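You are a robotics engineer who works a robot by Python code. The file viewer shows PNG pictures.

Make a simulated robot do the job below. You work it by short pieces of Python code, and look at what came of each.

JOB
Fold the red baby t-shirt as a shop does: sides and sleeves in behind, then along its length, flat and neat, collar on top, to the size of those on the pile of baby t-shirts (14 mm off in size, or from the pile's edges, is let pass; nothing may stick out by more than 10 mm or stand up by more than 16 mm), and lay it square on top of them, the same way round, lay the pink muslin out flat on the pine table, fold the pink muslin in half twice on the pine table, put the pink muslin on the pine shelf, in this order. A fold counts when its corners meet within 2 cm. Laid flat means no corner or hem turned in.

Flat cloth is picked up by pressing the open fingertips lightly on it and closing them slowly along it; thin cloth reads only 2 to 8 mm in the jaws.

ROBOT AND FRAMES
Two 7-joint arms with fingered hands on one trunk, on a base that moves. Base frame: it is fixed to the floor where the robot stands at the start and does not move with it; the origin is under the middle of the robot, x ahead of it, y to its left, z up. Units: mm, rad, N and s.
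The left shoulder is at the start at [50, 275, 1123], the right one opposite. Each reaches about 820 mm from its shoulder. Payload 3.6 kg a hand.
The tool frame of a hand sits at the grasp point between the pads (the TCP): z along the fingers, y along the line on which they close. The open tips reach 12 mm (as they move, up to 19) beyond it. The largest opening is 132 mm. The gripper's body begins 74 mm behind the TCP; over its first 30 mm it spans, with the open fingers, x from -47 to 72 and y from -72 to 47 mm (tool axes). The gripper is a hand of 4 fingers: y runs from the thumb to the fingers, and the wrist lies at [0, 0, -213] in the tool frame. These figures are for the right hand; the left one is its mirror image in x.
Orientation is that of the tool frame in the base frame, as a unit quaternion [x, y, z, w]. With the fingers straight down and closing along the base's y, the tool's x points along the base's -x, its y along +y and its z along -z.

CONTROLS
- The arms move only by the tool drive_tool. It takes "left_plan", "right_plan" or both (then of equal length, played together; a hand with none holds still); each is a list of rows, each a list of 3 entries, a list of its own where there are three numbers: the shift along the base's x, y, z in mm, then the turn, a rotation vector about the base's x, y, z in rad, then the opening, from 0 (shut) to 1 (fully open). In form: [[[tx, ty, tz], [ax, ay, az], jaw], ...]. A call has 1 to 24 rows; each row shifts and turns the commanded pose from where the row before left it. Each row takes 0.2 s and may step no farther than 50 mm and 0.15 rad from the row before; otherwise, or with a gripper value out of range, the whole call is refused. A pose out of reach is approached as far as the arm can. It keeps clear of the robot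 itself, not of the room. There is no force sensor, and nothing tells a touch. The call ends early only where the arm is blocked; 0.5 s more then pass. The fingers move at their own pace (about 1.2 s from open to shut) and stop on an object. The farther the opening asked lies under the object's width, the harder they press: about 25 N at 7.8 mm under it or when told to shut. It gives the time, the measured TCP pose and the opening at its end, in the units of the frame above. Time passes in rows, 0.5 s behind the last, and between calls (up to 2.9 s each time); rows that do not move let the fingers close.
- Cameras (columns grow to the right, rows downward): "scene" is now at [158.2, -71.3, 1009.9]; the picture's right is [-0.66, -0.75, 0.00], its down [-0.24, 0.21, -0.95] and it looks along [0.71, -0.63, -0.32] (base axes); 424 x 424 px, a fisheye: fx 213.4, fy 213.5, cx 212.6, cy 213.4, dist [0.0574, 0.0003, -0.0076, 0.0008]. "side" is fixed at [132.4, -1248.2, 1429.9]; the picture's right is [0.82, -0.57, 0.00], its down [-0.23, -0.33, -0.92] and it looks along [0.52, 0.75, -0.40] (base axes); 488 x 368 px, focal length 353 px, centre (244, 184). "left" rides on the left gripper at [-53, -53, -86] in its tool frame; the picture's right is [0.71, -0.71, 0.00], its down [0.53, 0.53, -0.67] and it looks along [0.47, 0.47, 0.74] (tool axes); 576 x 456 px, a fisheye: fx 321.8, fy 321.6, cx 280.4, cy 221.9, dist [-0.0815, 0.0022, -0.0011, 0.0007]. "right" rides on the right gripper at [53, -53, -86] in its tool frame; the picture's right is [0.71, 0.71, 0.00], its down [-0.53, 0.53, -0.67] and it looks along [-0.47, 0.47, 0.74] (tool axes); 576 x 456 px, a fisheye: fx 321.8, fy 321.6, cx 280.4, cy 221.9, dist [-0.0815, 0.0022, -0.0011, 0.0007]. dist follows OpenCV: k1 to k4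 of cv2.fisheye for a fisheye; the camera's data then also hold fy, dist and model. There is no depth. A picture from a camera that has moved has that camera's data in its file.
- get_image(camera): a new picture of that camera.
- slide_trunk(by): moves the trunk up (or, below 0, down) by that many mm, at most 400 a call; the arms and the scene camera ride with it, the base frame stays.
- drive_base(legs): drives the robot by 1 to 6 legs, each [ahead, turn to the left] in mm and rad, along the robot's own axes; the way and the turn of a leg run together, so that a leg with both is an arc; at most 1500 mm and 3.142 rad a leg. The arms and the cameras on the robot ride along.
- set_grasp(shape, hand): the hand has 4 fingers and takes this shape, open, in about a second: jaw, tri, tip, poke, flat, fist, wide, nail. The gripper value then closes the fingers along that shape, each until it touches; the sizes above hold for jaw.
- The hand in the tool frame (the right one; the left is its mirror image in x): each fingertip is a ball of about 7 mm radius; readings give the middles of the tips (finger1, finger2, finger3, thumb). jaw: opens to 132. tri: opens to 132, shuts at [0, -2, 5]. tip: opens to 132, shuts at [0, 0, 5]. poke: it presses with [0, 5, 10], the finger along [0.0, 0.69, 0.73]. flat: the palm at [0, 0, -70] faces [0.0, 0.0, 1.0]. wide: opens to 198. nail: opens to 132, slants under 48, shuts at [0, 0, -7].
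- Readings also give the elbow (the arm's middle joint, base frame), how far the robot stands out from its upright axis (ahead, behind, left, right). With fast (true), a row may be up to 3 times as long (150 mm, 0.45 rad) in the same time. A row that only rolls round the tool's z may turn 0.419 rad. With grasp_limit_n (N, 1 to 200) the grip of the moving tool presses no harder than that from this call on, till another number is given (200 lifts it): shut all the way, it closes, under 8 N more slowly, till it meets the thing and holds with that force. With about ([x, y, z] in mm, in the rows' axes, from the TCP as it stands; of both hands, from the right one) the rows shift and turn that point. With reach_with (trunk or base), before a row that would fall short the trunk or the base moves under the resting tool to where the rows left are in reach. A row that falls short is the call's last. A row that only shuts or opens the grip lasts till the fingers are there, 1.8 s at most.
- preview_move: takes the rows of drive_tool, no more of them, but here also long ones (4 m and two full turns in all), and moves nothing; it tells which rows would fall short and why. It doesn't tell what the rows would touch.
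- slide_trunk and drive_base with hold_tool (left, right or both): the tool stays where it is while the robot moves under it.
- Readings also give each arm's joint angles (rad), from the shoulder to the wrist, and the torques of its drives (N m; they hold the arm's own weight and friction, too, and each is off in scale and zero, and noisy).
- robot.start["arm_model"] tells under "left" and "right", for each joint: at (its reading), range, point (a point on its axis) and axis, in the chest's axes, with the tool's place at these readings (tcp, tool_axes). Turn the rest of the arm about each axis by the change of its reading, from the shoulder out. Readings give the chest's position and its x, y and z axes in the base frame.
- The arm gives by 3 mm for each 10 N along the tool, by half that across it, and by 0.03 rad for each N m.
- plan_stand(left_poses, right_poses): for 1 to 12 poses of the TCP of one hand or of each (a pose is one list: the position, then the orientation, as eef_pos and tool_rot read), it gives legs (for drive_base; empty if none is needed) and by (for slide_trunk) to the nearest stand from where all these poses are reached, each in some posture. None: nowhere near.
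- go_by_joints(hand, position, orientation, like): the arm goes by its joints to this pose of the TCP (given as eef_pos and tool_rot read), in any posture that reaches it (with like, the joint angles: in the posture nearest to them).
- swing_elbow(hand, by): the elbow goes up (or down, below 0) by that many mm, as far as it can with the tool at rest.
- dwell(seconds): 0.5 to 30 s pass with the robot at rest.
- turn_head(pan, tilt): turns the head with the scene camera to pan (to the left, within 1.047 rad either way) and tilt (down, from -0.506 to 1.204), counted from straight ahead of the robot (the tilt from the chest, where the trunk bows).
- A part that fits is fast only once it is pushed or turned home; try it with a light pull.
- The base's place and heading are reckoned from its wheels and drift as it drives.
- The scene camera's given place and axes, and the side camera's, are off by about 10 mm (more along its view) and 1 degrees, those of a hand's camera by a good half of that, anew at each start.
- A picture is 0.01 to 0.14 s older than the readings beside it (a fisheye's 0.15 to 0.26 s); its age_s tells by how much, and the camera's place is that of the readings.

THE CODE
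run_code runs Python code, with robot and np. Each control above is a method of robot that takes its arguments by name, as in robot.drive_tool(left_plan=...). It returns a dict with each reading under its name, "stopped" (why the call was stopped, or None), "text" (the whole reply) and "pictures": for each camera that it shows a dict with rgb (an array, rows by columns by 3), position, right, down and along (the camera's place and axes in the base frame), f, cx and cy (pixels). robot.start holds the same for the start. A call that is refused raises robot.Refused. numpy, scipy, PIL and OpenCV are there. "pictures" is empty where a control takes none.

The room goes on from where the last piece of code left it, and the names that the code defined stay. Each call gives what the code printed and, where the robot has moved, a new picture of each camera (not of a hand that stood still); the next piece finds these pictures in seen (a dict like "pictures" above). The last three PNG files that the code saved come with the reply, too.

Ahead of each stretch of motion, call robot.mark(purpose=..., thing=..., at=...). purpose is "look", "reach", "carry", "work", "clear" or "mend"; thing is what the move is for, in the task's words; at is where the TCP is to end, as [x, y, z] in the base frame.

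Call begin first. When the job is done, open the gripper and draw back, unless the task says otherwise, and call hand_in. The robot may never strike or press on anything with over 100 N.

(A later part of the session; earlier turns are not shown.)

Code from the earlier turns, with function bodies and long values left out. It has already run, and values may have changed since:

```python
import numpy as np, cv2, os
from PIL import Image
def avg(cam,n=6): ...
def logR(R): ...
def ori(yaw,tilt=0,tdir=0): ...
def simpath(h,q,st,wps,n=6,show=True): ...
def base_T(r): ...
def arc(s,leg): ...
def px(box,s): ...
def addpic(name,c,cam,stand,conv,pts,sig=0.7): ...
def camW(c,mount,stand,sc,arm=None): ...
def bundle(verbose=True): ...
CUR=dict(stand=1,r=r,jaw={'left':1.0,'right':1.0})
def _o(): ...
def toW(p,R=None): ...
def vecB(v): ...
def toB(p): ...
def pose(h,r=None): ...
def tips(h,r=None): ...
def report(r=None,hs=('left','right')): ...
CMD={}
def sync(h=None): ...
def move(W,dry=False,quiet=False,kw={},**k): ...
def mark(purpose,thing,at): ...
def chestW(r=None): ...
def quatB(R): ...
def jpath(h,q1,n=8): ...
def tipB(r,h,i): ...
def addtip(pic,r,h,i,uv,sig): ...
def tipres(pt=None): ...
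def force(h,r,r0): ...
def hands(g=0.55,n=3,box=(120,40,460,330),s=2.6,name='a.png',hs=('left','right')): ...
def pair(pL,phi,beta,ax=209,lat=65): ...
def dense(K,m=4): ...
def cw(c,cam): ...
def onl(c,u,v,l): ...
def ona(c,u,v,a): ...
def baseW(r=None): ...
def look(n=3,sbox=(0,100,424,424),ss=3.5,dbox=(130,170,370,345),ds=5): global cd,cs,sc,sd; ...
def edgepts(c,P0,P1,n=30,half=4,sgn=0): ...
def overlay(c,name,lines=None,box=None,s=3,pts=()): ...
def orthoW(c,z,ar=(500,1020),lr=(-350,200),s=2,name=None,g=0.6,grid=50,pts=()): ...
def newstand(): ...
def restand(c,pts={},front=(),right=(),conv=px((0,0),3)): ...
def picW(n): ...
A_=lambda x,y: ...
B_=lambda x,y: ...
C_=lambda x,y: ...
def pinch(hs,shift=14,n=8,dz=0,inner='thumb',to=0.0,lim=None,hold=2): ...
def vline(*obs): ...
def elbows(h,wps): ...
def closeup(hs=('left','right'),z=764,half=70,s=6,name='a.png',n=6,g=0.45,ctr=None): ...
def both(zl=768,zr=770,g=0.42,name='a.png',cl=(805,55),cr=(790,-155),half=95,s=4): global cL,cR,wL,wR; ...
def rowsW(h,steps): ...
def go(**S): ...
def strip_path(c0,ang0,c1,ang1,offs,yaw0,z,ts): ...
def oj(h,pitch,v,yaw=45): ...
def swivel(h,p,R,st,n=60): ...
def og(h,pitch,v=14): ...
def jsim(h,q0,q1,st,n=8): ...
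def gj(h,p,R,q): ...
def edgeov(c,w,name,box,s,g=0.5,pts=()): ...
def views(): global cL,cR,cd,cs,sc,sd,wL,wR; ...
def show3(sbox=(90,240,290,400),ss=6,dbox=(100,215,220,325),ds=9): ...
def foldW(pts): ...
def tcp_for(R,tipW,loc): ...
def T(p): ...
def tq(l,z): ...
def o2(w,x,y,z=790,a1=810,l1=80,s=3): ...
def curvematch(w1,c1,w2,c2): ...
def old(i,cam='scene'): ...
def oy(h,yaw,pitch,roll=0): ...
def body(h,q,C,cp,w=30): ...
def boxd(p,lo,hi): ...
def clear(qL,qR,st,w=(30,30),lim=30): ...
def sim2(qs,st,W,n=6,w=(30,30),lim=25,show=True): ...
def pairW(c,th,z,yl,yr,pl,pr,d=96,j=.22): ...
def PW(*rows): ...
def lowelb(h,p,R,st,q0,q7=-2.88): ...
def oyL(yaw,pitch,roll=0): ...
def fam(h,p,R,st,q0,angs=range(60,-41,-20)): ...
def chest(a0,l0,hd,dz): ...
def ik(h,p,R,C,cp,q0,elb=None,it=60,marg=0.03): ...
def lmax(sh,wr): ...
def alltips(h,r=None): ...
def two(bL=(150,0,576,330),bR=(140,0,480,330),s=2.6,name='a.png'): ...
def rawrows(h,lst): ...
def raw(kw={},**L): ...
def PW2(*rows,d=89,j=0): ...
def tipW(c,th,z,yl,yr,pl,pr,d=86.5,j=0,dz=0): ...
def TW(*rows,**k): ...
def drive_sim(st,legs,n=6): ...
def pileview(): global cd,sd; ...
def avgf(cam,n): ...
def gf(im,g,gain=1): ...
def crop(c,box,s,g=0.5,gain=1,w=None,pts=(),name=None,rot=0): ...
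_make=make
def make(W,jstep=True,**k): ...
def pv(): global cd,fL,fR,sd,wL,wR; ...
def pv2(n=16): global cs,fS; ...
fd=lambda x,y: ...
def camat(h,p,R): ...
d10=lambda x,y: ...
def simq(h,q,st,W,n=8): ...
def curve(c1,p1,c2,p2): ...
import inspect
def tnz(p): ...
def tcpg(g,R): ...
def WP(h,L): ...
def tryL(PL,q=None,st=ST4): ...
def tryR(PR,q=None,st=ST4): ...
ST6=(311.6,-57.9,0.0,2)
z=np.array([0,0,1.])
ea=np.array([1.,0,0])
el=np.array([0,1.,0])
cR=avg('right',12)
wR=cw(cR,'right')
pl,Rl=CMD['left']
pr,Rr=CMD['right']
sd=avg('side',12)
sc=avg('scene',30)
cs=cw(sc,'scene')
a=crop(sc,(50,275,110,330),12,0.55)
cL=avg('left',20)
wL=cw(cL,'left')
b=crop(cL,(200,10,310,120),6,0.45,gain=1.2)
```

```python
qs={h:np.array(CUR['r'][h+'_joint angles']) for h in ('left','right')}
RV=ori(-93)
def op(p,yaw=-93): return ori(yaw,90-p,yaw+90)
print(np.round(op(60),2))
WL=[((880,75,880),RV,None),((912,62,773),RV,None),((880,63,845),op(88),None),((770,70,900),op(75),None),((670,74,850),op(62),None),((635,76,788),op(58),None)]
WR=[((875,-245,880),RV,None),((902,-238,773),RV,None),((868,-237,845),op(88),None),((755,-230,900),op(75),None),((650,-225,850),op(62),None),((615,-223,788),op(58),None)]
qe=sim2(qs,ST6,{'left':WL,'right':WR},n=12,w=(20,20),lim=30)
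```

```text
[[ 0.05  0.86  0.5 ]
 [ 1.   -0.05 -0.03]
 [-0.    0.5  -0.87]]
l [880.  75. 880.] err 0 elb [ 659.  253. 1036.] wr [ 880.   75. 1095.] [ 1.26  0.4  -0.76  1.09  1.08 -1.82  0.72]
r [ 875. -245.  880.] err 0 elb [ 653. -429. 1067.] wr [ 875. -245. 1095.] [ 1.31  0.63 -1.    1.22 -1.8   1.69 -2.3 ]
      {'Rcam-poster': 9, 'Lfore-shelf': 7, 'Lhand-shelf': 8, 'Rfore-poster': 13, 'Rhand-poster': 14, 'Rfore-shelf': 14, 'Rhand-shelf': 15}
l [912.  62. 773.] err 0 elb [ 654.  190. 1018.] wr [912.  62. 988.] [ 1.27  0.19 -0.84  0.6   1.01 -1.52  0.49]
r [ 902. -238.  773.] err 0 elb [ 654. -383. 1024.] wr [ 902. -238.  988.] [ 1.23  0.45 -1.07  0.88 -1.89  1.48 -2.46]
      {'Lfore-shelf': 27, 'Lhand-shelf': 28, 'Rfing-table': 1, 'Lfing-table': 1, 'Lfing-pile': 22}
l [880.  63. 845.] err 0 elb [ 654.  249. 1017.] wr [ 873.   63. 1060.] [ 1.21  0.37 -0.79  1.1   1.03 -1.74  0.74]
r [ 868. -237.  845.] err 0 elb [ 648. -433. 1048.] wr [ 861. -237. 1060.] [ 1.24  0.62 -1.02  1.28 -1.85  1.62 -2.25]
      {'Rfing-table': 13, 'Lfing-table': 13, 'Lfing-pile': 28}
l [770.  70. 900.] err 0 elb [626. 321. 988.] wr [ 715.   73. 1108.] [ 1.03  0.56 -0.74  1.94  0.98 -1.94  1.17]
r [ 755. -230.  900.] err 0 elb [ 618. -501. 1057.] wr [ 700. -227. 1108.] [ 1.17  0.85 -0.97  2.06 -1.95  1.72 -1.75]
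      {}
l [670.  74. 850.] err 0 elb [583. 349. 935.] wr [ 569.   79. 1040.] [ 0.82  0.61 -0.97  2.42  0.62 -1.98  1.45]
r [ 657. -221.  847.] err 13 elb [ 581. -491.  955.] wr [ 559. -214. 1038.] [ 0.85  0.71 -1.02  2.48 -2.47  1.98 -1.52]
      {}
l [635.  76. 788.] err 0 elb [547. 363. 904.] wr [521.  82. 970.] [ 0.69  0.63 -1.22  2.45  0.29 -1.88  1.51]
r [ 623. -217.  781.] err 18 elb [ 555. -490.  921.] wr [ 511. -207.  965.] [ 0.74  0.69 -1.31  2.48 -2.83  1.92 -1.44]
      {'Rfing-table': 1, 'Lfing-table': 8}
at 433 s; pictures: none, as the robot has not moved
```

```python
WL=[((845,80,870),op(85),None),((895,65,800),RV,None),((912,62,773),RV,None),((870,64,835),op(86),None),((790,68,890),op(78),None)]
WR=[((840,-245,870),op(85),None),((888,-240,800),RV,None),((902,-238,773),RV,None),((858,-236,835),op(86),None),((775,-232,890),op(78),None)]
qa=sim2(qs,ST6,{'left':WL,'right':WR},n=12,w=(20,20),lim=30)
for dz in (150,220):
    st=ST6[:3]+(dz,); qq={}
    for h,W_ in (('left',WL),('right',WR)):
        F=fam(h,W_[-1][0],W_[-1][1],st,qa[h],angs=(60,45,30))
        for o in F: print(dz,h,o)
        qq[h]=F[-2][2]
    sim2(qq,st,{'left':[((690,73,850),op(65),None),((635,76,788),op(58),None)],'right':[((672,-226,850),op(65),None),((615,-223,788),op(58),None)]},n=8,w=(20,20),lim=30)
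```

```text
l [845.  80. 870.] err 0 elb [ 644.  293. 1009.] wr [ 826.   81. 1084.] [ 1.14  0.5  -0.77  1.43  1.06 -1.82  0.88]
r [ 840. -245.  870.] err 0 elb [ 637. -466. 1056.] wr [ 821. -244. 1084.] [ 1.23  0.74 -1.01  1.53 -1.85  1.64 -2.12]
      {'Rcam-poster': 15}
l [895.  65. 800.] err 0 elb [ 654.  225. 1013.] wr [ 895.   65. 1015.] [ 1.22  0.3  -0.84  0.87  1.03 -1.63  0.62]
r [ 888. -240.  800.] err 0 elb [ 652. -407. 1033.] wr [ 888. -240. 1015.] [ 1.23  0.53 -1.07  1.05 -1.86  1.54 -2.38]
      {'Rfing-table': 28, 'Lfing-table': 28}
l [912.  62. 773.] err 0 elb [ 655.  191. 1019.] wr [912.  62. 988.] [ 1.27  0.2  -0.85  0.6   1.02 -1.51  0.5 ]
r [ 902. -238.  773.] err 0 elb [ 654. -383. 1025.] wr [ 902. -238.  988.] [ 1.24  0.45 -1.08  0.88 -1.88  1.47 -2.46]
      {'Rfing-table': 1, 'Lfing-table': 1, 'Lfing-pile': 22}
l [870.  64. 835.] err 0 elb [ 649.  263. 1007.] wr [ 855.   65. 1049.] [ 1.17  0.41 -0.82  1.21  1.02 -1.72  0.79]
r [ 858. -236.  835.] err 0 elb [ 643. -444. 1042.] wr [ 843. -236. 1049.] [ 1.21  0.65 -1.04  1.38 -1.88  1.58 -2.19]
      {'Rfing-table': 11, 'Lfing-table': 11, 'Lfing-pile': 29}
l [790.  68. 890.] err 0 elb [632. 315. 995.] wr [ 745.   70. 1100.] [ 1.07  0.55 -0.76  1.8   1.02 -1.89  1.11]
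r [ 775. -232.  890.] err 0 elb [ 622. -495. 1058.] wr [ 730. -230. 1100.] [ 1.18  0.83 -0.99  1.94 -1.91  1.68 -1.83]
      {}
150 left (60, array([ 581.,  305., 1057.]), array([ 0.79,  0.44, -0.83,  1.66,  0.69, -1.67,  0.96]))
150 left (45, array([ 556.,  275., 1022.]), array([ 0.67,  0.3 , -0.63,  1.65,  0.5 , -1.78,  0.79]))
150 left (30, array([531., 235., 997.]), array([ 0.58,  0.14, -0.45,  1.64,  0.28, -1.86,  0.6 ]))
150 right (60, array([ 561., -460., 1054.]), array([ 0.71,  0.56, -0.79,  1.78, -2.43,  1.69, -2.11]))
150 right (45, array([ 536., -427., 1016.]), array([ 0.59,  0.4 , -0.59,  1.77, -2.62,  1.81, -2.28]))
150 right (30, array([ 512., -384.,  988.]), array([ 0.5 ,  0.23, -0.41,  1.77, -2.83,  1.9 , -2.48]))
l [690.  73. 850.] err 0 elb [459. 321. 975.] wr [ 599.   78. 1045.] [ 0.34  0.41 -0.84  2.06  0.15 -1.67  0.97]
r [ 672. -226.  850.] err 0 elb [ 504. -500. 1032.] wr [ 581. -222. 1045.] [ 0.53  0.68 -1.1   2.17 -2.83  1.62 -1.76]
      {}
l [635.  76. 788.] err 0 elb [392. 341. 962.] wr [521.  82. 970.] [ 0.14  0.46 -1.02  2.05 -0.16 -1.43  1.09]
r [ 615. -223.  788.] err 0 elb [ 657. -355. 1172.] wr [ 501. -217.  970.] [ 1.36  0.35 -2.35  2.11 -2.83  1.37 -0.45]
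      {'Rfing-table': 8, 'Lfing-table': 8}
220 left (60, array([ 560.,  293., 1101.]), array([ 0.7 ,  0.38, -0.86,  1.5 ,  0.59, -1.51,  0.89]))
220 left (45, array([ 533.,  265., 1072.]), array([ 0.59,  0.25, -0.66,  1.5 ,  0.4 , -1.6 ,  0.73]))
220 left (30, array([ 508.,  229., 1052.]), array([ 0.5 ,  0.1 , -0.46,  1.49,  0.21, -1.66,  0.55]))
220 right (60, array([ 540., -448., 1099.]), array([ 0.62,  0.5 , -0.83,  1.63, -2.55,  1.53, -2.17]))
220 right (45, array([ 513., -418., 1066.]), array([ 0.51,  0.36, -0.62,  1.62, -2.72,  1.63, -2.34]))
220 right (30, array([ 497., -394., 1051.]), array([ 0.45,  0.26, -0.5 ,  1.62, -2.83,  1.67, -2.46]))
l [690.  73. 850.] err 0 elb [ 427.  310. 1030.] wr [ 599.   78. 1045.] [ 0.24  0.36 -0.85  1.87  0.05 -1.45  0.92]
r [ 672. -226.  850.] err 0 elb [ 551. -494. 1138.] wr [ 581. -222. 1045.] [ 0.75  0.7  -1.5   1.97 -2.83  1.35 -1.45]
      {}
l [635.  76. 788.] err 0 elb [ 363.  319. 1021.] wr [521.  82. 970.] [ 0.05  0.38 -0.98  1.8  -0.25 -1.19  1.07]
r [ 615. -223.  788.] err 0 elb [ 643. -301. 1209.] wr [ 501. -217.  970.] [ 1.32  0.13 -2.54  1.85 -2.83  1.22 -0.26]
      {'Rfing-table': 8, 'Lfing-table': 8}
at 433 s; pictures: none, as the robot has not moved
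```

```python
ST7=(161.6,-57.9,0.0,2)
sh=np.array([150.,0,0])
qb=sim2(qa,ST6,{'left':[(np.array(WL[-1][0])+sh,WL[-1][1],None)],'right':[(np.array(WR[-1][0])+sh,WR[-1][1],None)]},n=8,w=(20,20),lim=-999)
qc=sim2(qb,ST7,{'left':[((690,73,850),op(65),None),((635,76,788),op(58),None)],'right':[((672,-226,850),op(65),None),((615,-223,788),op(58),None)]},n=8,w=(20,20),lim=30)
print(robot.preview_move.__doc__)
move({'left':WL[:1],'right':WR[:1]},dry=True)
```

```text
l [940.  68. 890.] err 0 elb [ 664.  238. 1053.] wr [ 895.   70. 1100.] [ 1.33  0.37 -0.8   0.97  0.98 -1.61  0.65]
r [ 925. -232.  890.] err 0 elb [ 659. -414. 1076.] wr [ 880. -230. 1100.] [ 1.35  0.59 -1.03  1.16 -1.93  1.54 -2.3 ]
      {}
l [690.  73. 850.] err 0 elb [469. 328. 978.] wr [ 599.   78. 1045.] [ 1.    0.58 -0.86  1.77  0.76 -1.64  1.06]
r [ 672. -226.  850.] err 0 elb [ 470. -489. 1036.] wr [ 581. -222. 1045.] [ 1.13  0.79 -1.1   1.9  -2.23  1.52 -1.82]
      {}
l [635.  76. 788.] err 0 elb [428. 353. 932.] wr [521.  82. 970.] [ 0.81  0.62 -0.99  2.    0.48 -1.58  1.22]
r [ 615. -223.  788.] err 0 elb [ 445. -501.  990.] wr [ 501. -217.  970.] [ 0.97  0.79 -1.23  2.1  -2.57  1.52 -1.6 ]
      {'Rfing-table': 8, 'Lfing-table': 8}
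None
rows 23
every row is in reach
left fingertips at the last pose, as now bent (base frame): [[730.0, -431.0, 864.0], [764.0, -427.0, 866.0], [759.0, -393.0, 864.0], [726.0, -398.0, 862.0]]
right fingertips at the last pose, as now bent (base frame): [[569.0, -659.0, 864.0], [574.0, -692.0, 866.0], [540.0, -697.0, 864.0], [536.0, -663.0, 862.0]]
at 433 s; pictures: scene, side
```

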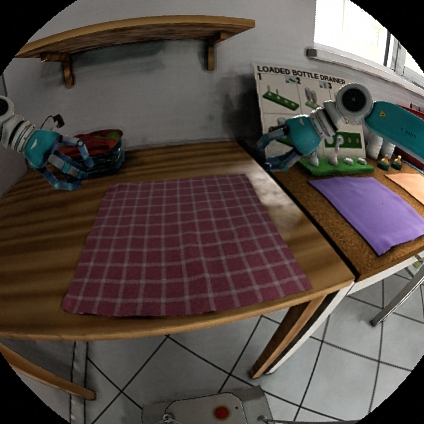

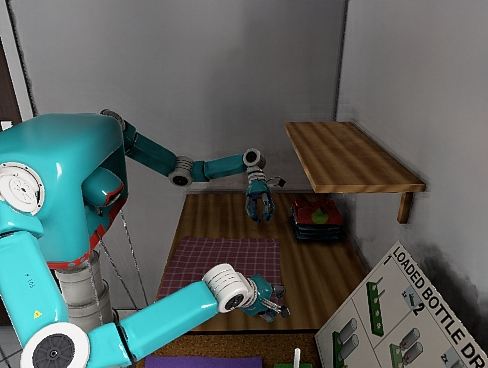

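```python
mark('reach','pink muslin',(888,-240,800))
move({'left':WL[:1],'right':WR[:1]},step=40,rstep=.145)
for h in ('left','right'):
    r=robot.set_grasp(shape='tip',hand=h); CUR['r']=r; CUR['jaw'][h]=1.0
report()
views()
a=orthoW(wL,761,ar=(840,970),lr=(0,130),s=6,grid=20); b=orthoW(wR,761,ar=(840,970),lr=(-300,-170),s=6,grid=20)
Image.fromarray(np.hstack([a,b])).save('a.png')
```

```text
t 438.3 stopped None
left tcp [846.3  79.  868.4] z [ 0.09 -0.01 -1.  ] y [ 0.99 -0.05  0.09] w 35.4 elb [ 642.  293. 1013.] q [ 1.13  0.5  -0.78  1.44  1.05 -1.8   0.88]
    tips [[-0.1, 24.0, 4.8], [-0.2, -24.2, 5.2]] tq [13.52  2.82  4.45  1.24 -0.07  0.01  0.05]
right tcp [ 840.5 -245.7  869. ] z [ 0.08 -0.   -1.  ] y [ 1.   -0.05  0.08] w 35.1 elb [ 637. -466. 1060.] q [ 1.23  0.73 -1.02  1.52 -1.86  1.63 -2.12]
    tips [[-0.3, 23.8, 4.6], [-0.4, -24.7, 5.0]] tq [13.7   4.62  6.43  1.25  0.01  0.05 -0.01]
t 440.1 stopped None
left tcp [846.   79.2 868.9] z [ 0.09 -0.01 -1.  ] y [ 0.99 -0.05  0.09] w 131.7 elb [ 642.  293. 1013.] q [ 1.13  0.5  -0.78  1.44  1.05 -1.8   0.88]
    tips [[0.8, 71.7, 4.5], [0.0, -72.7, 4.9]] tq [13.68  3.13  4.48  1.38 -0.05  0.    0.04]
right tcp [ 840.1 -245.9  868.8] z [ 0.08 -0.   -1.  ] y [ 1.   -0.05  0.08] w 126.6 elb [ 637. -466. 1060.] q [ 1.23  0.73 -1.02  1.52 -1.86  1.63 -2.12]
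    tips [[0.6, 71.0, 6.7], [0.0, -72.8, 5.5]] tq [14.08  4.28  6.44  0.61  0.04  0.07 -0.03]
at 440 s; pictures: scene, right, left, side, a.png
```

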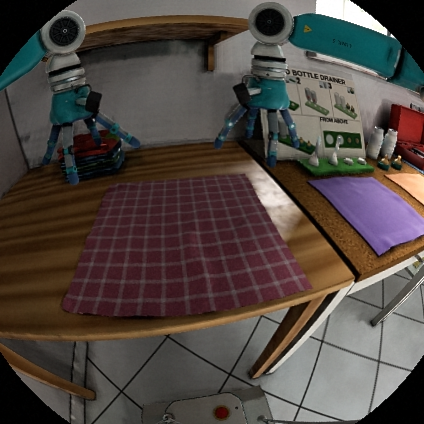

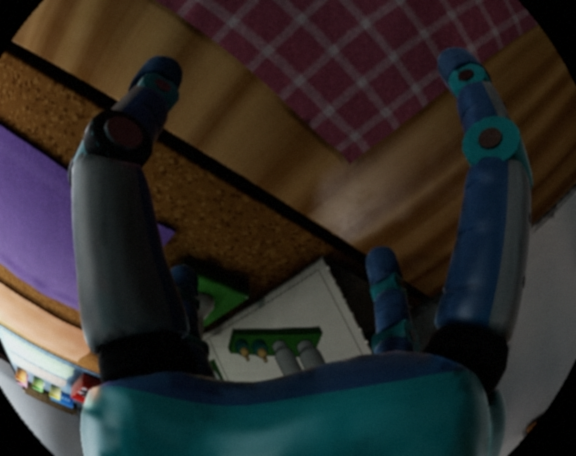

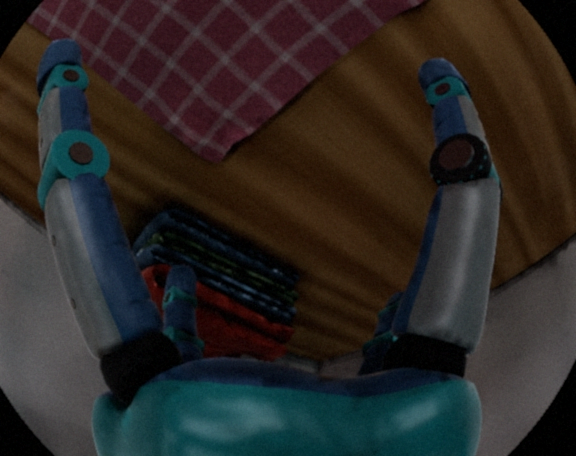

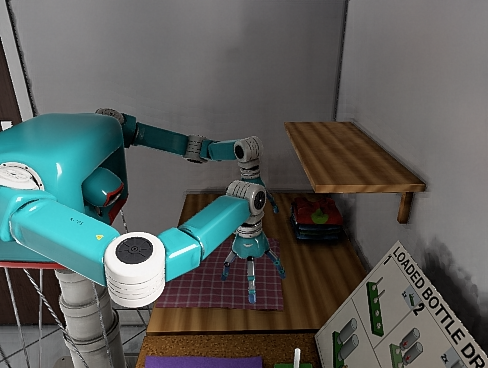

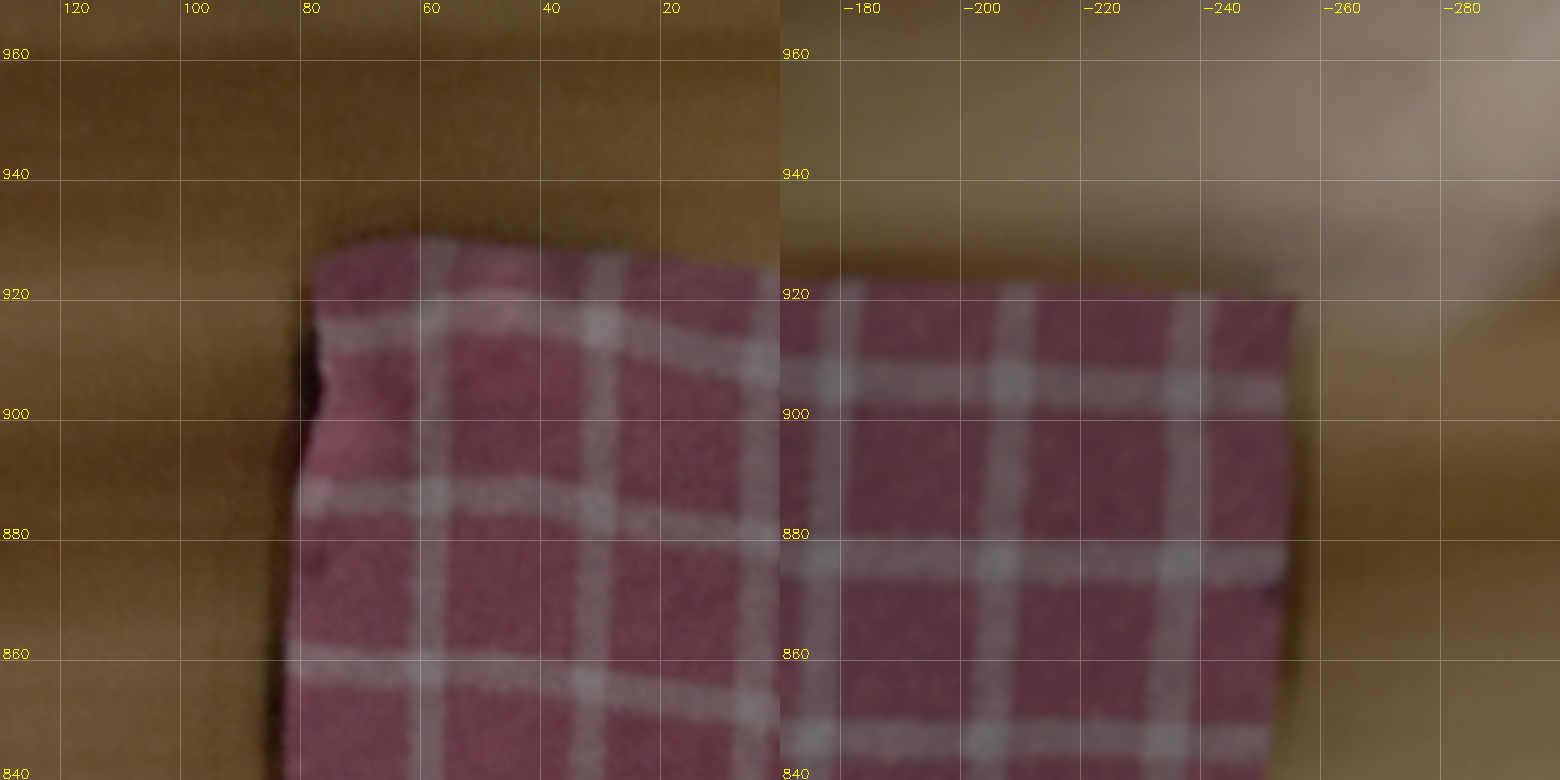

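```python
mark('reach','pink muslin',(898.5,-240,784))
r=move({'left':[((880,70,835),RV,0.22),((906.5,62,784),RV,0.22)],'right':[((873,-243,835),RV,0.22),((898.5,-240,784),RV,0.22)]},step=18)
rA=r
views()
def tv(h,c,w,box=(180,60,420,330),s=3.2):
    return crop(c,box,s,0.5,w=w,pts=[p-[0,0,0] for p in alltips(h)]+[np.r_[p[:2],761] for p in alltips(h)])
Image.fromarray(np.hstack([tv('left',cL,wL),tv('right',cR,wR)])).save('a.png')
a=orthoW(wL,761,ar=(840,970),lr=(0,130),s=6,grid=20,pts=alltips('left')); b=orthoW(wR,761,ar=(840,970),lr=(-300,-170),s=6,grid=20,pts=alltips('right'))
Image.fromarray(np.hstack([a,b])).save('b.png')
for h in ('left','right'): print(np.round(alltips(h),1).tolist())
```

```text
t 442.2 stopped None
left tcp [907.3  60.8 782.3] z [ 0.  0. -1.] y [ 1.   -0.05  0.  ] w 31.8 elb [ 654.  201. 1020.] q [ 1.25  0.23 -0.84  0.69  1.01 -1.54  0.54]
    tips [[0.0, 16.8, 3.5], [0.2, -24.4, 3.1]] tq [15.41  3.16  2.71  1.92 -0.04 -0.02  0.02]
right tcp [ 898.9 -240.8  782.2] z [ 0. -0. -1.] y [ 1.   -0.05  0.  ] w 32.7 elb [ 653. -392. 1034.] q [ 1.25  0.47 -1.1   0.93 -1.87  1.47 -2.43]
    tips [[0.1, 15.2, 3.0], [-0.8, -22.2, 4.4]] tq [15.82  3.81  5.36  0.82  0.02  0.07 -0.04]
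[[902.2, -34.3, 790.2], [924.1, 59.9, 778.8], [912.2, 154.2, 787.7], [883.0, 62.2, 779.2]]
[[904.2, -146.0, 789.9], [914.1, -241.5, 779.2], [894.1, -335.7, 790.9], [876.7, -240.4, 777.7]]
at 442 s; pictures: scene, right, left, side, a.png, b.png
```

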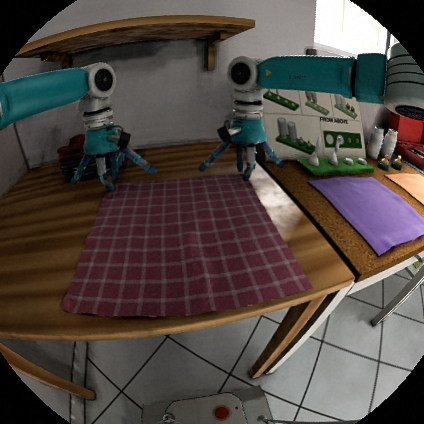

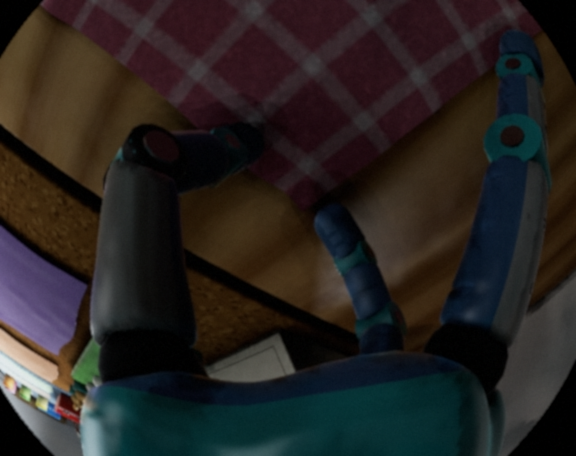

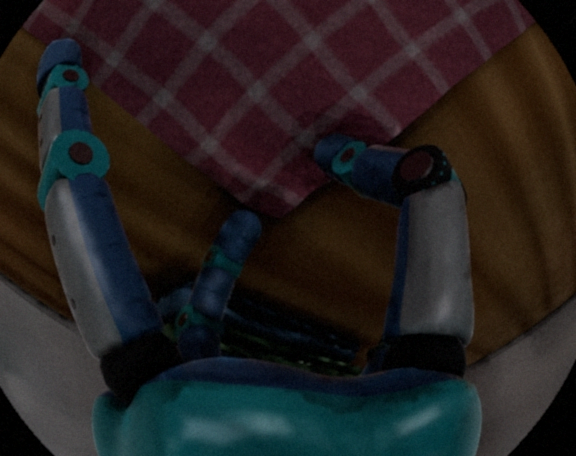

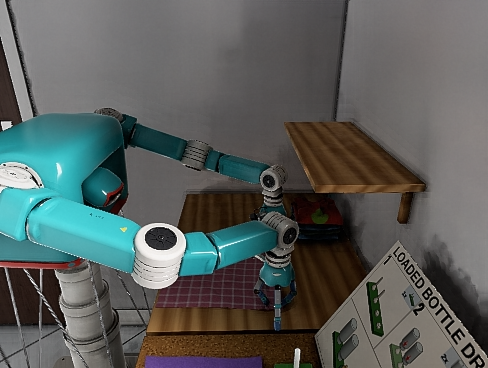

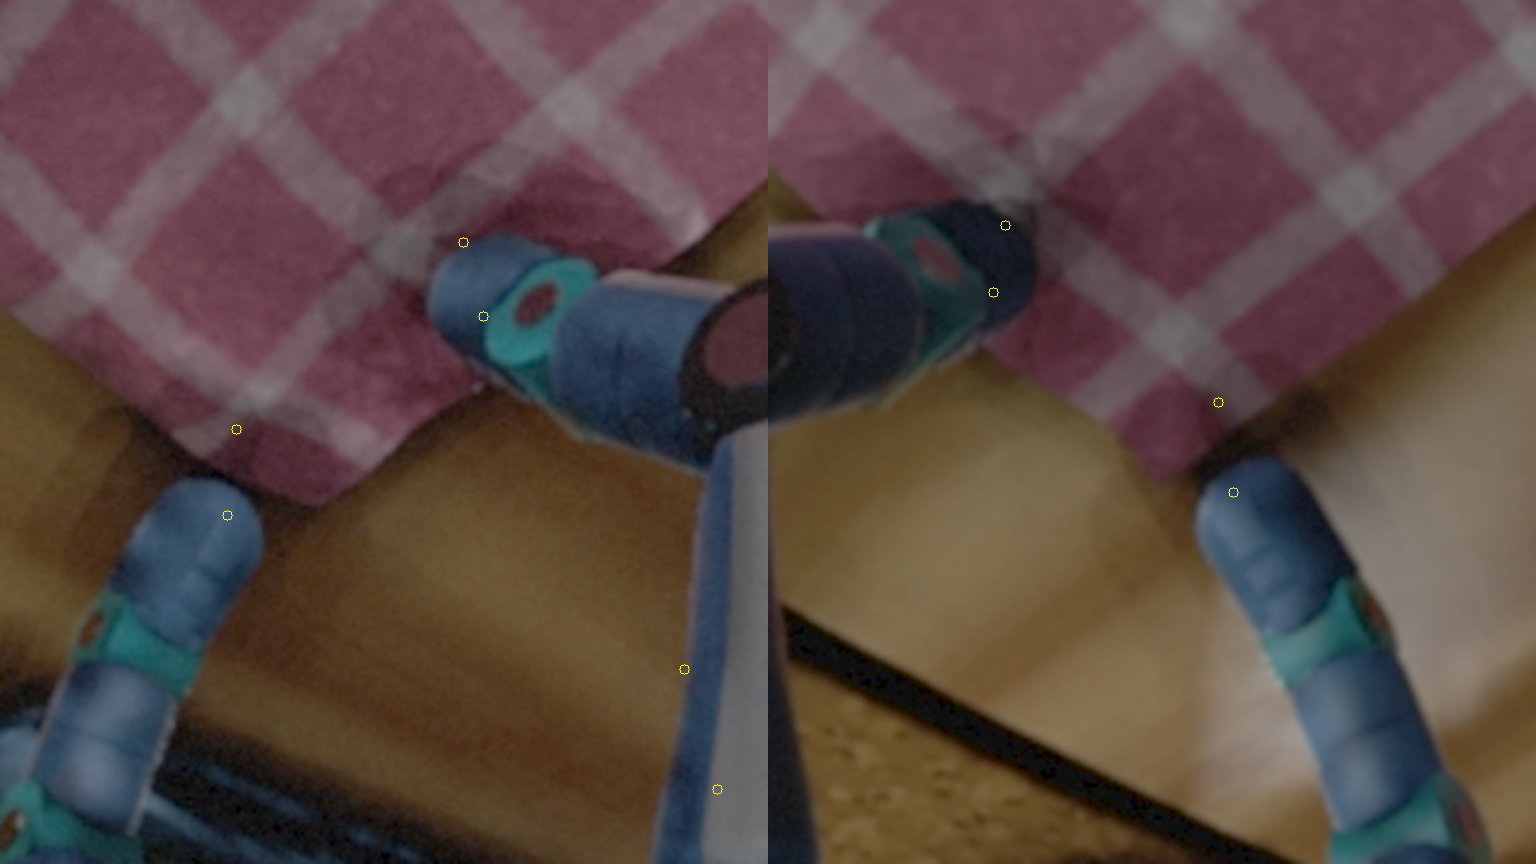

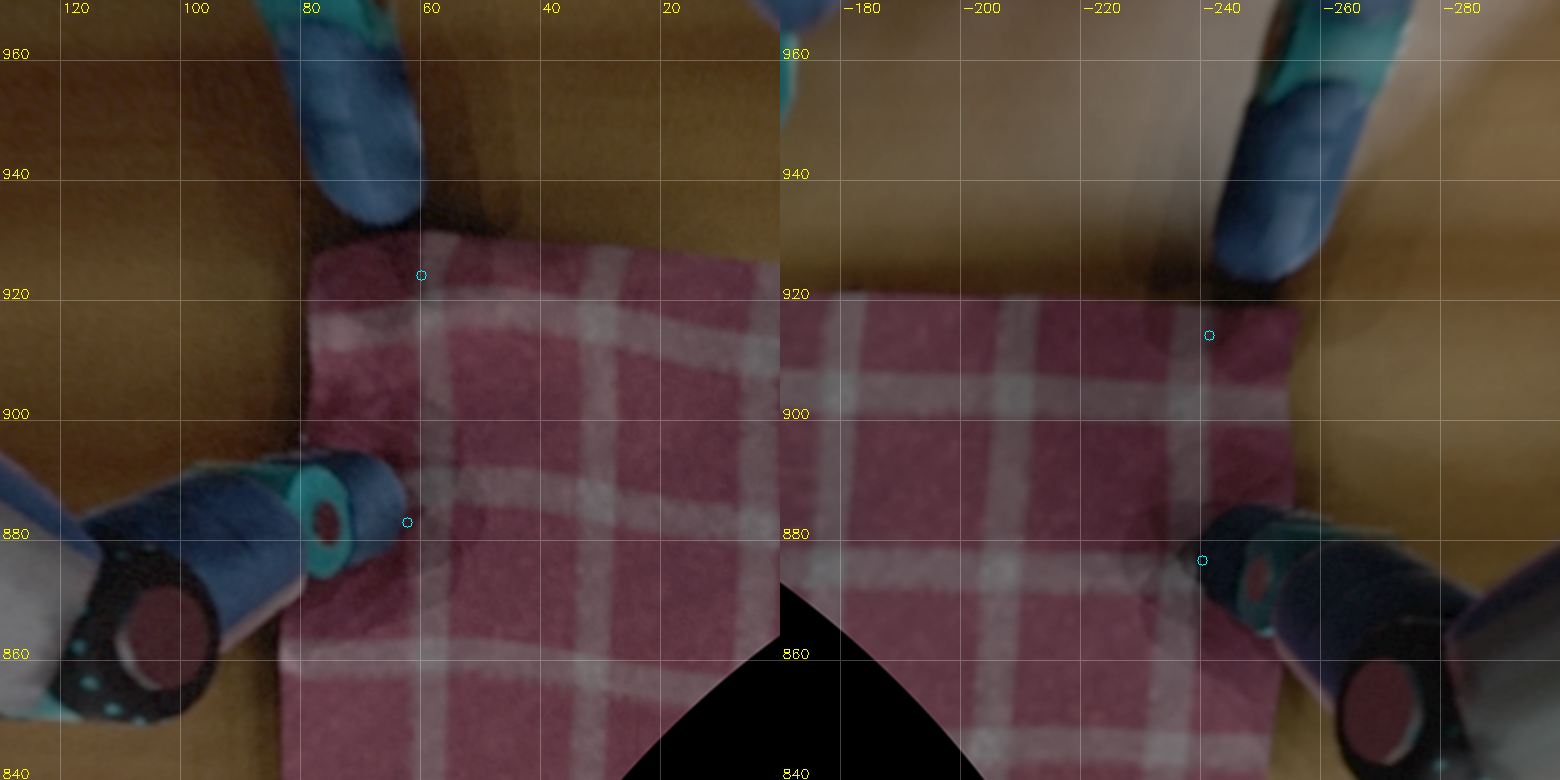

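```python
pl=np.array([906.,62,773.5]); pr=np.array([897.5,-239.5,774.])
mark('reach','pink muslin',pr)
r=raw(left=[(pl+4*z,RV,0.22),(pl,RV,0.22)],right=[(pr+4*z,RV,0.22),(pr,RV,0.22)])
for h in ('left','right'): print(h,force(h,r,rA).round(1),r[h+'_fingertips'])
rB=r
views()
Image.fromarray(np.hstack([tv('left',cL,wL),tv('right',cR,wR)])).save('a.png')
```

```text
t 443.1 stopped None
left tcp [906.7  60.8 772.6] z [ 0. -0. -1.] y [ 1.   -0.05  0.  ] w 28.8 elb [ 652.  198. 1017.] q [ 1.24  0.22 -0.84  0.67  1.   -1.52  0.53]
    tips [[0.3, 20.8, 4.7], [-0.5, -21.4, 4.7]] tq [14.62  3.48  2.62  1.68 -0.08 -0.13  0.07]
right tcp [ 897.7 -240.1  775.3] z [ 0. -0. -1.] y [ 1.   -0.05  0.  ] w 29.7 elb [ 653. -389. 1031.] q [ 1.24  0.46 -1.1   0.91 -1.87  1.46 -2.44]
    tips [[-0.4, 21.4, 5.2], [-0.2, -20.4, 5.0]] tq [13.98  3.04  4.02  0.71  0.13 -0.17 -0.05]
left [ 0.3 -0.7  0.9] [[-96.1, -0.4, -9.1], [0.3, 20.8, 4.7], [92.0, -1.1, -5.2], [-0.5, -21.4, 4.7]]
right [-0.5 -0.6  4.3] [[96.2, -0.5, -9.2], [-0.4, 21.4, 5.2], [-91.2, 0.5, -6.1], [-0.2, -20.4, 5.0]]
at 443 s; pictures: scene, right, left, side, a.png
```

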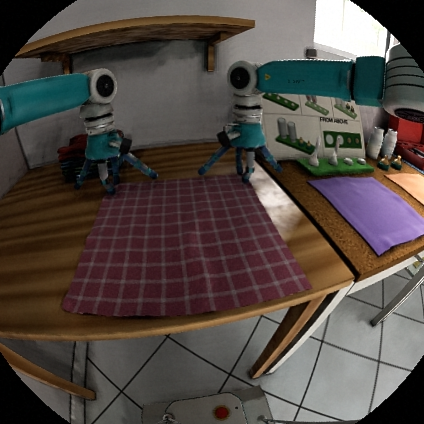

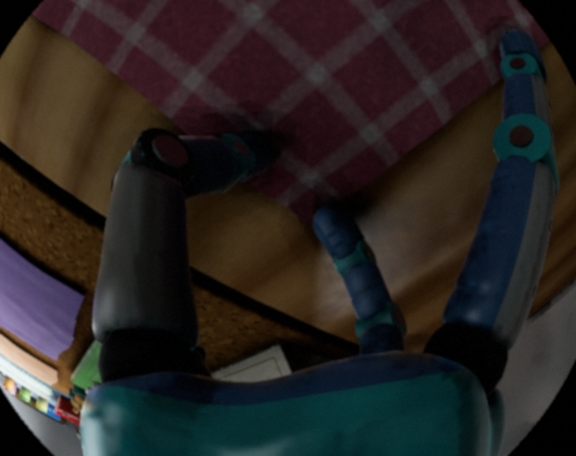

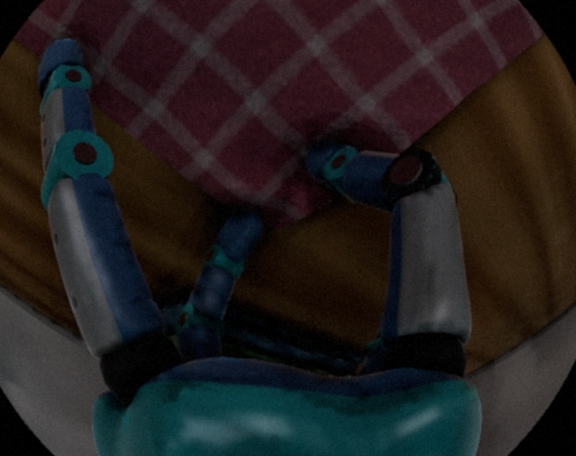

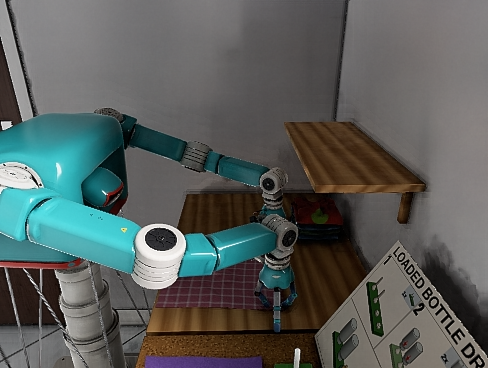

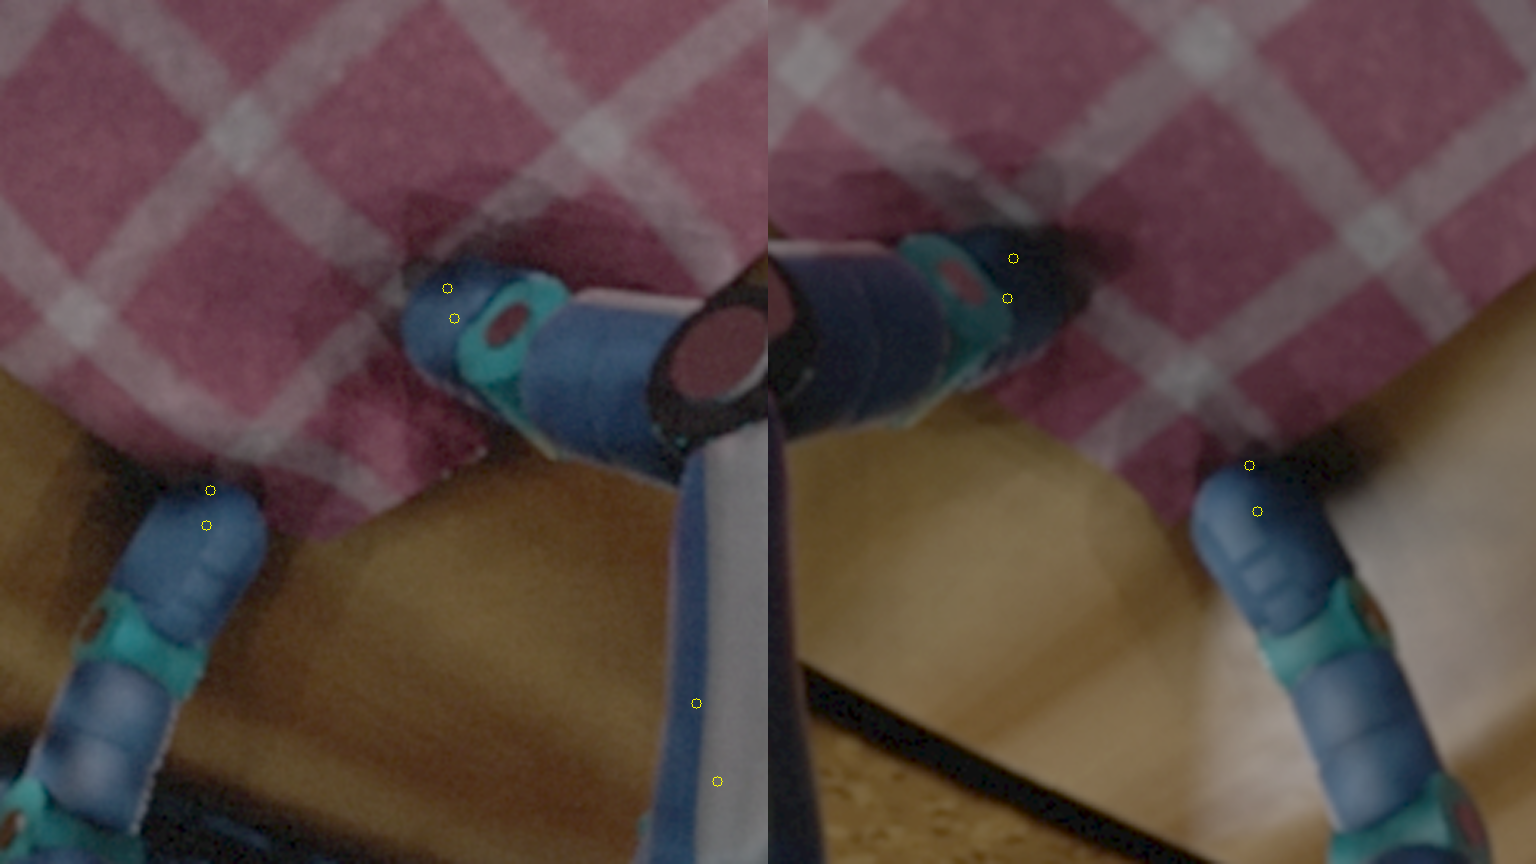

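```python
mark('reach','pink muslin',pr-12*ea)
ya=RV[:,1]
L_=[(pl-1.7*z,RV,0.22)]+[(pl-1.7*z-ya*12*k/4,RV,0.22*(1-k/4)) for k in (1,2,3,4)]+[(pl-1.7*z-ya*12,RV,0)]
R_l=[(pr+0.3*z,RV,0.22)]+[(pr+0.3*z-ya*12*k/4,RV,0.22*(1-k/4)) for k in (1,2,3,4)]+[(pr+0.3*z-ya*12,RV,0)]
r=raw(left=L_,right=R_l)
for h in ('left','right'): print(h,force(h,r,rA).round(1),r[h+'_fingertips'])
views()
Image.fromarray(np.hstack([tv('left',cL,wL),tv('right',cR,wR)])).save('a.png')
crop(sc,(60,130,300,230),5,0.55,name='b.png')
```

```text
t 444.9 stopped None
left tcp [895.1  62.  770.4] z [ 0. -0. -1.] y [ 1.   -0.05  0.  ] w 8.4 elb [ 648.  215. 1006.] q [ 1.19  0.26 -0.84  0.8   0.99 -1.55  0.59]
    tips [[-0.1, 2.6, -0.9], [-0.4, -5.7, 0.5]] tq [14.33  2.57  2.9   1.49 -0.05  0.03 -0.04]
right tcp [ 885.7 -239.7  776. ] z [ 0. -0. -1.] y [ 1.   -0.05  0.  ] w 0.0 elb [ 649. -403. 1028.] q [ 1.22  0.5  -1.11  1.02 -1.88  1.47 -2.38]
    tips [[0.0, 8.5, 5.8], [-0.2, -3.3, 7.1]] tq [13.28  4.02  4.33  0.82  0.16  0.01  0.03]
left [-0.3  0.6  2.2] [[-80.7, -0.1, 2.8], [-0.1, 2.6, -0.9], [83.4, -0.1, -0.3], [-0.4, -5.7, 0.5]]
right [1.  0.8 3.7] [[96.2, -0.5, -9.2], [0.0, 8.5, 5.8], [-95.6, -0.3, -8.3], [-0.2, -3.3, 7.1]]
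at 445 s; pictures: scene, right, left, side, a.png, b.png
```

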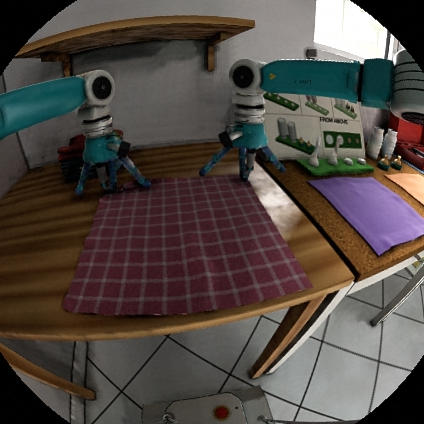

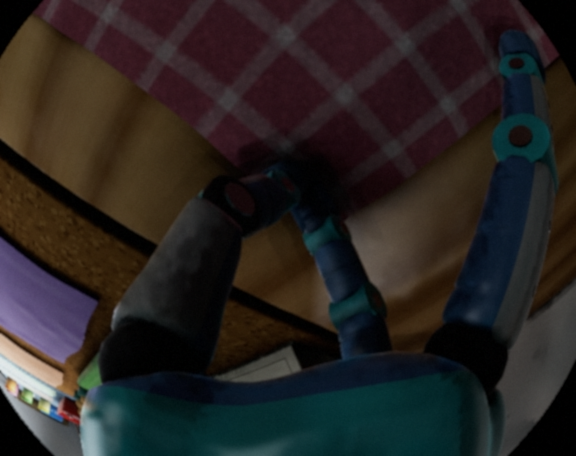

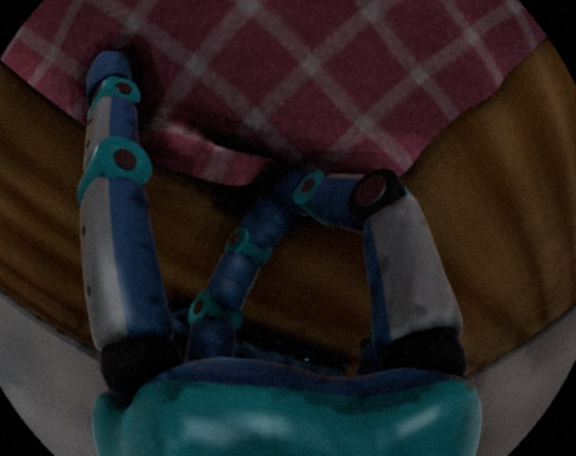

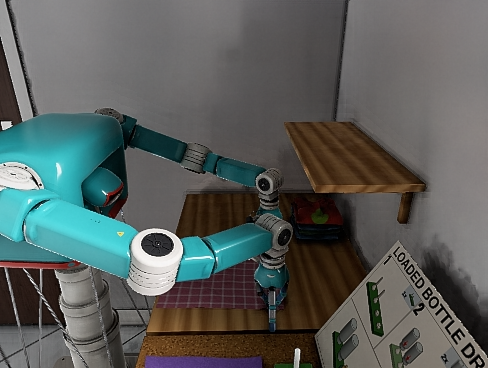

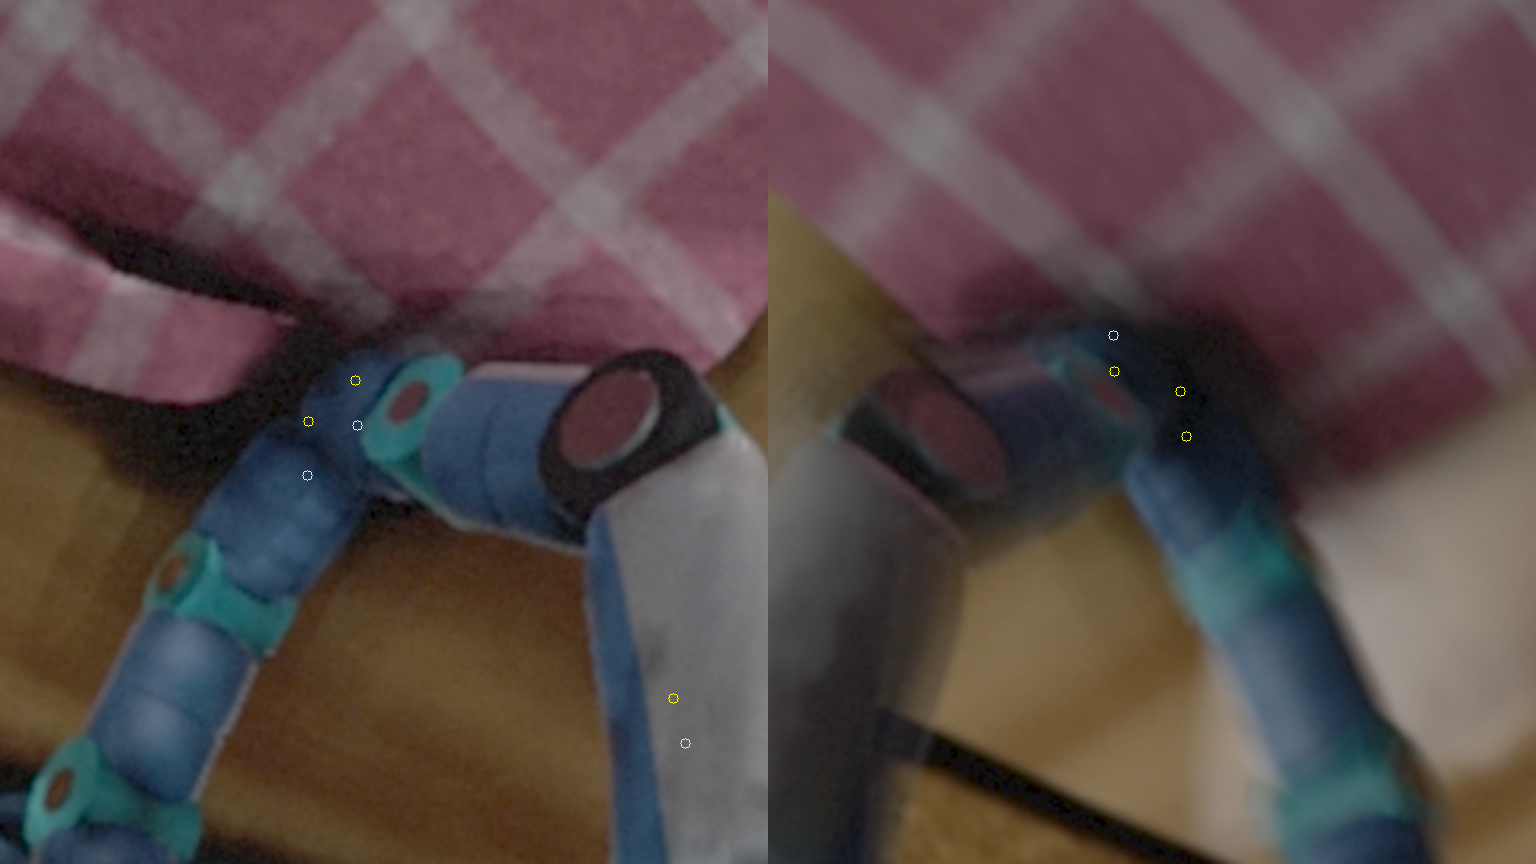

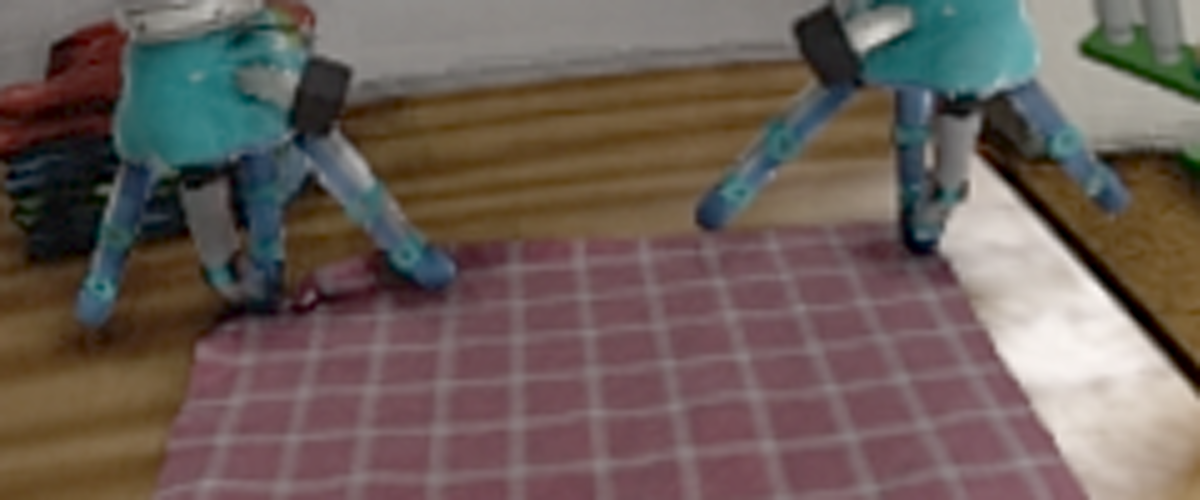

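```python
cL=avg('left',16); wL=cw(cL,'left'); cR=avg('right',16); wR=cw(cR,'right'); sc=avg('scene',16); cs=cw(sc,'scene')
a=crop(cL,(60,20,460,330),2,0.45,gain=1.2); b=crop(cR,(120,20,520,330),2,0.45,gain=1.2)
Image.fromarray(np.hstack([a,b])).save('a.png')
a=orthoW(wL,761,ar=(820,950),lr=(-20,110),s=6,grid=20,g=0.45); b=orthoW(wR,761,ar=(820,950),lr=(-280,-150),s=6,grid=20,g=0.45)
Image.fromarray(np.hstack([a,b])).save('b.png')
orthoW(cs,761,ar=(560,960),lr=(-290,130),s=2.6,name='c.png')
```

```text
at 445 s; pictures: a.png, b.png, c.png
```

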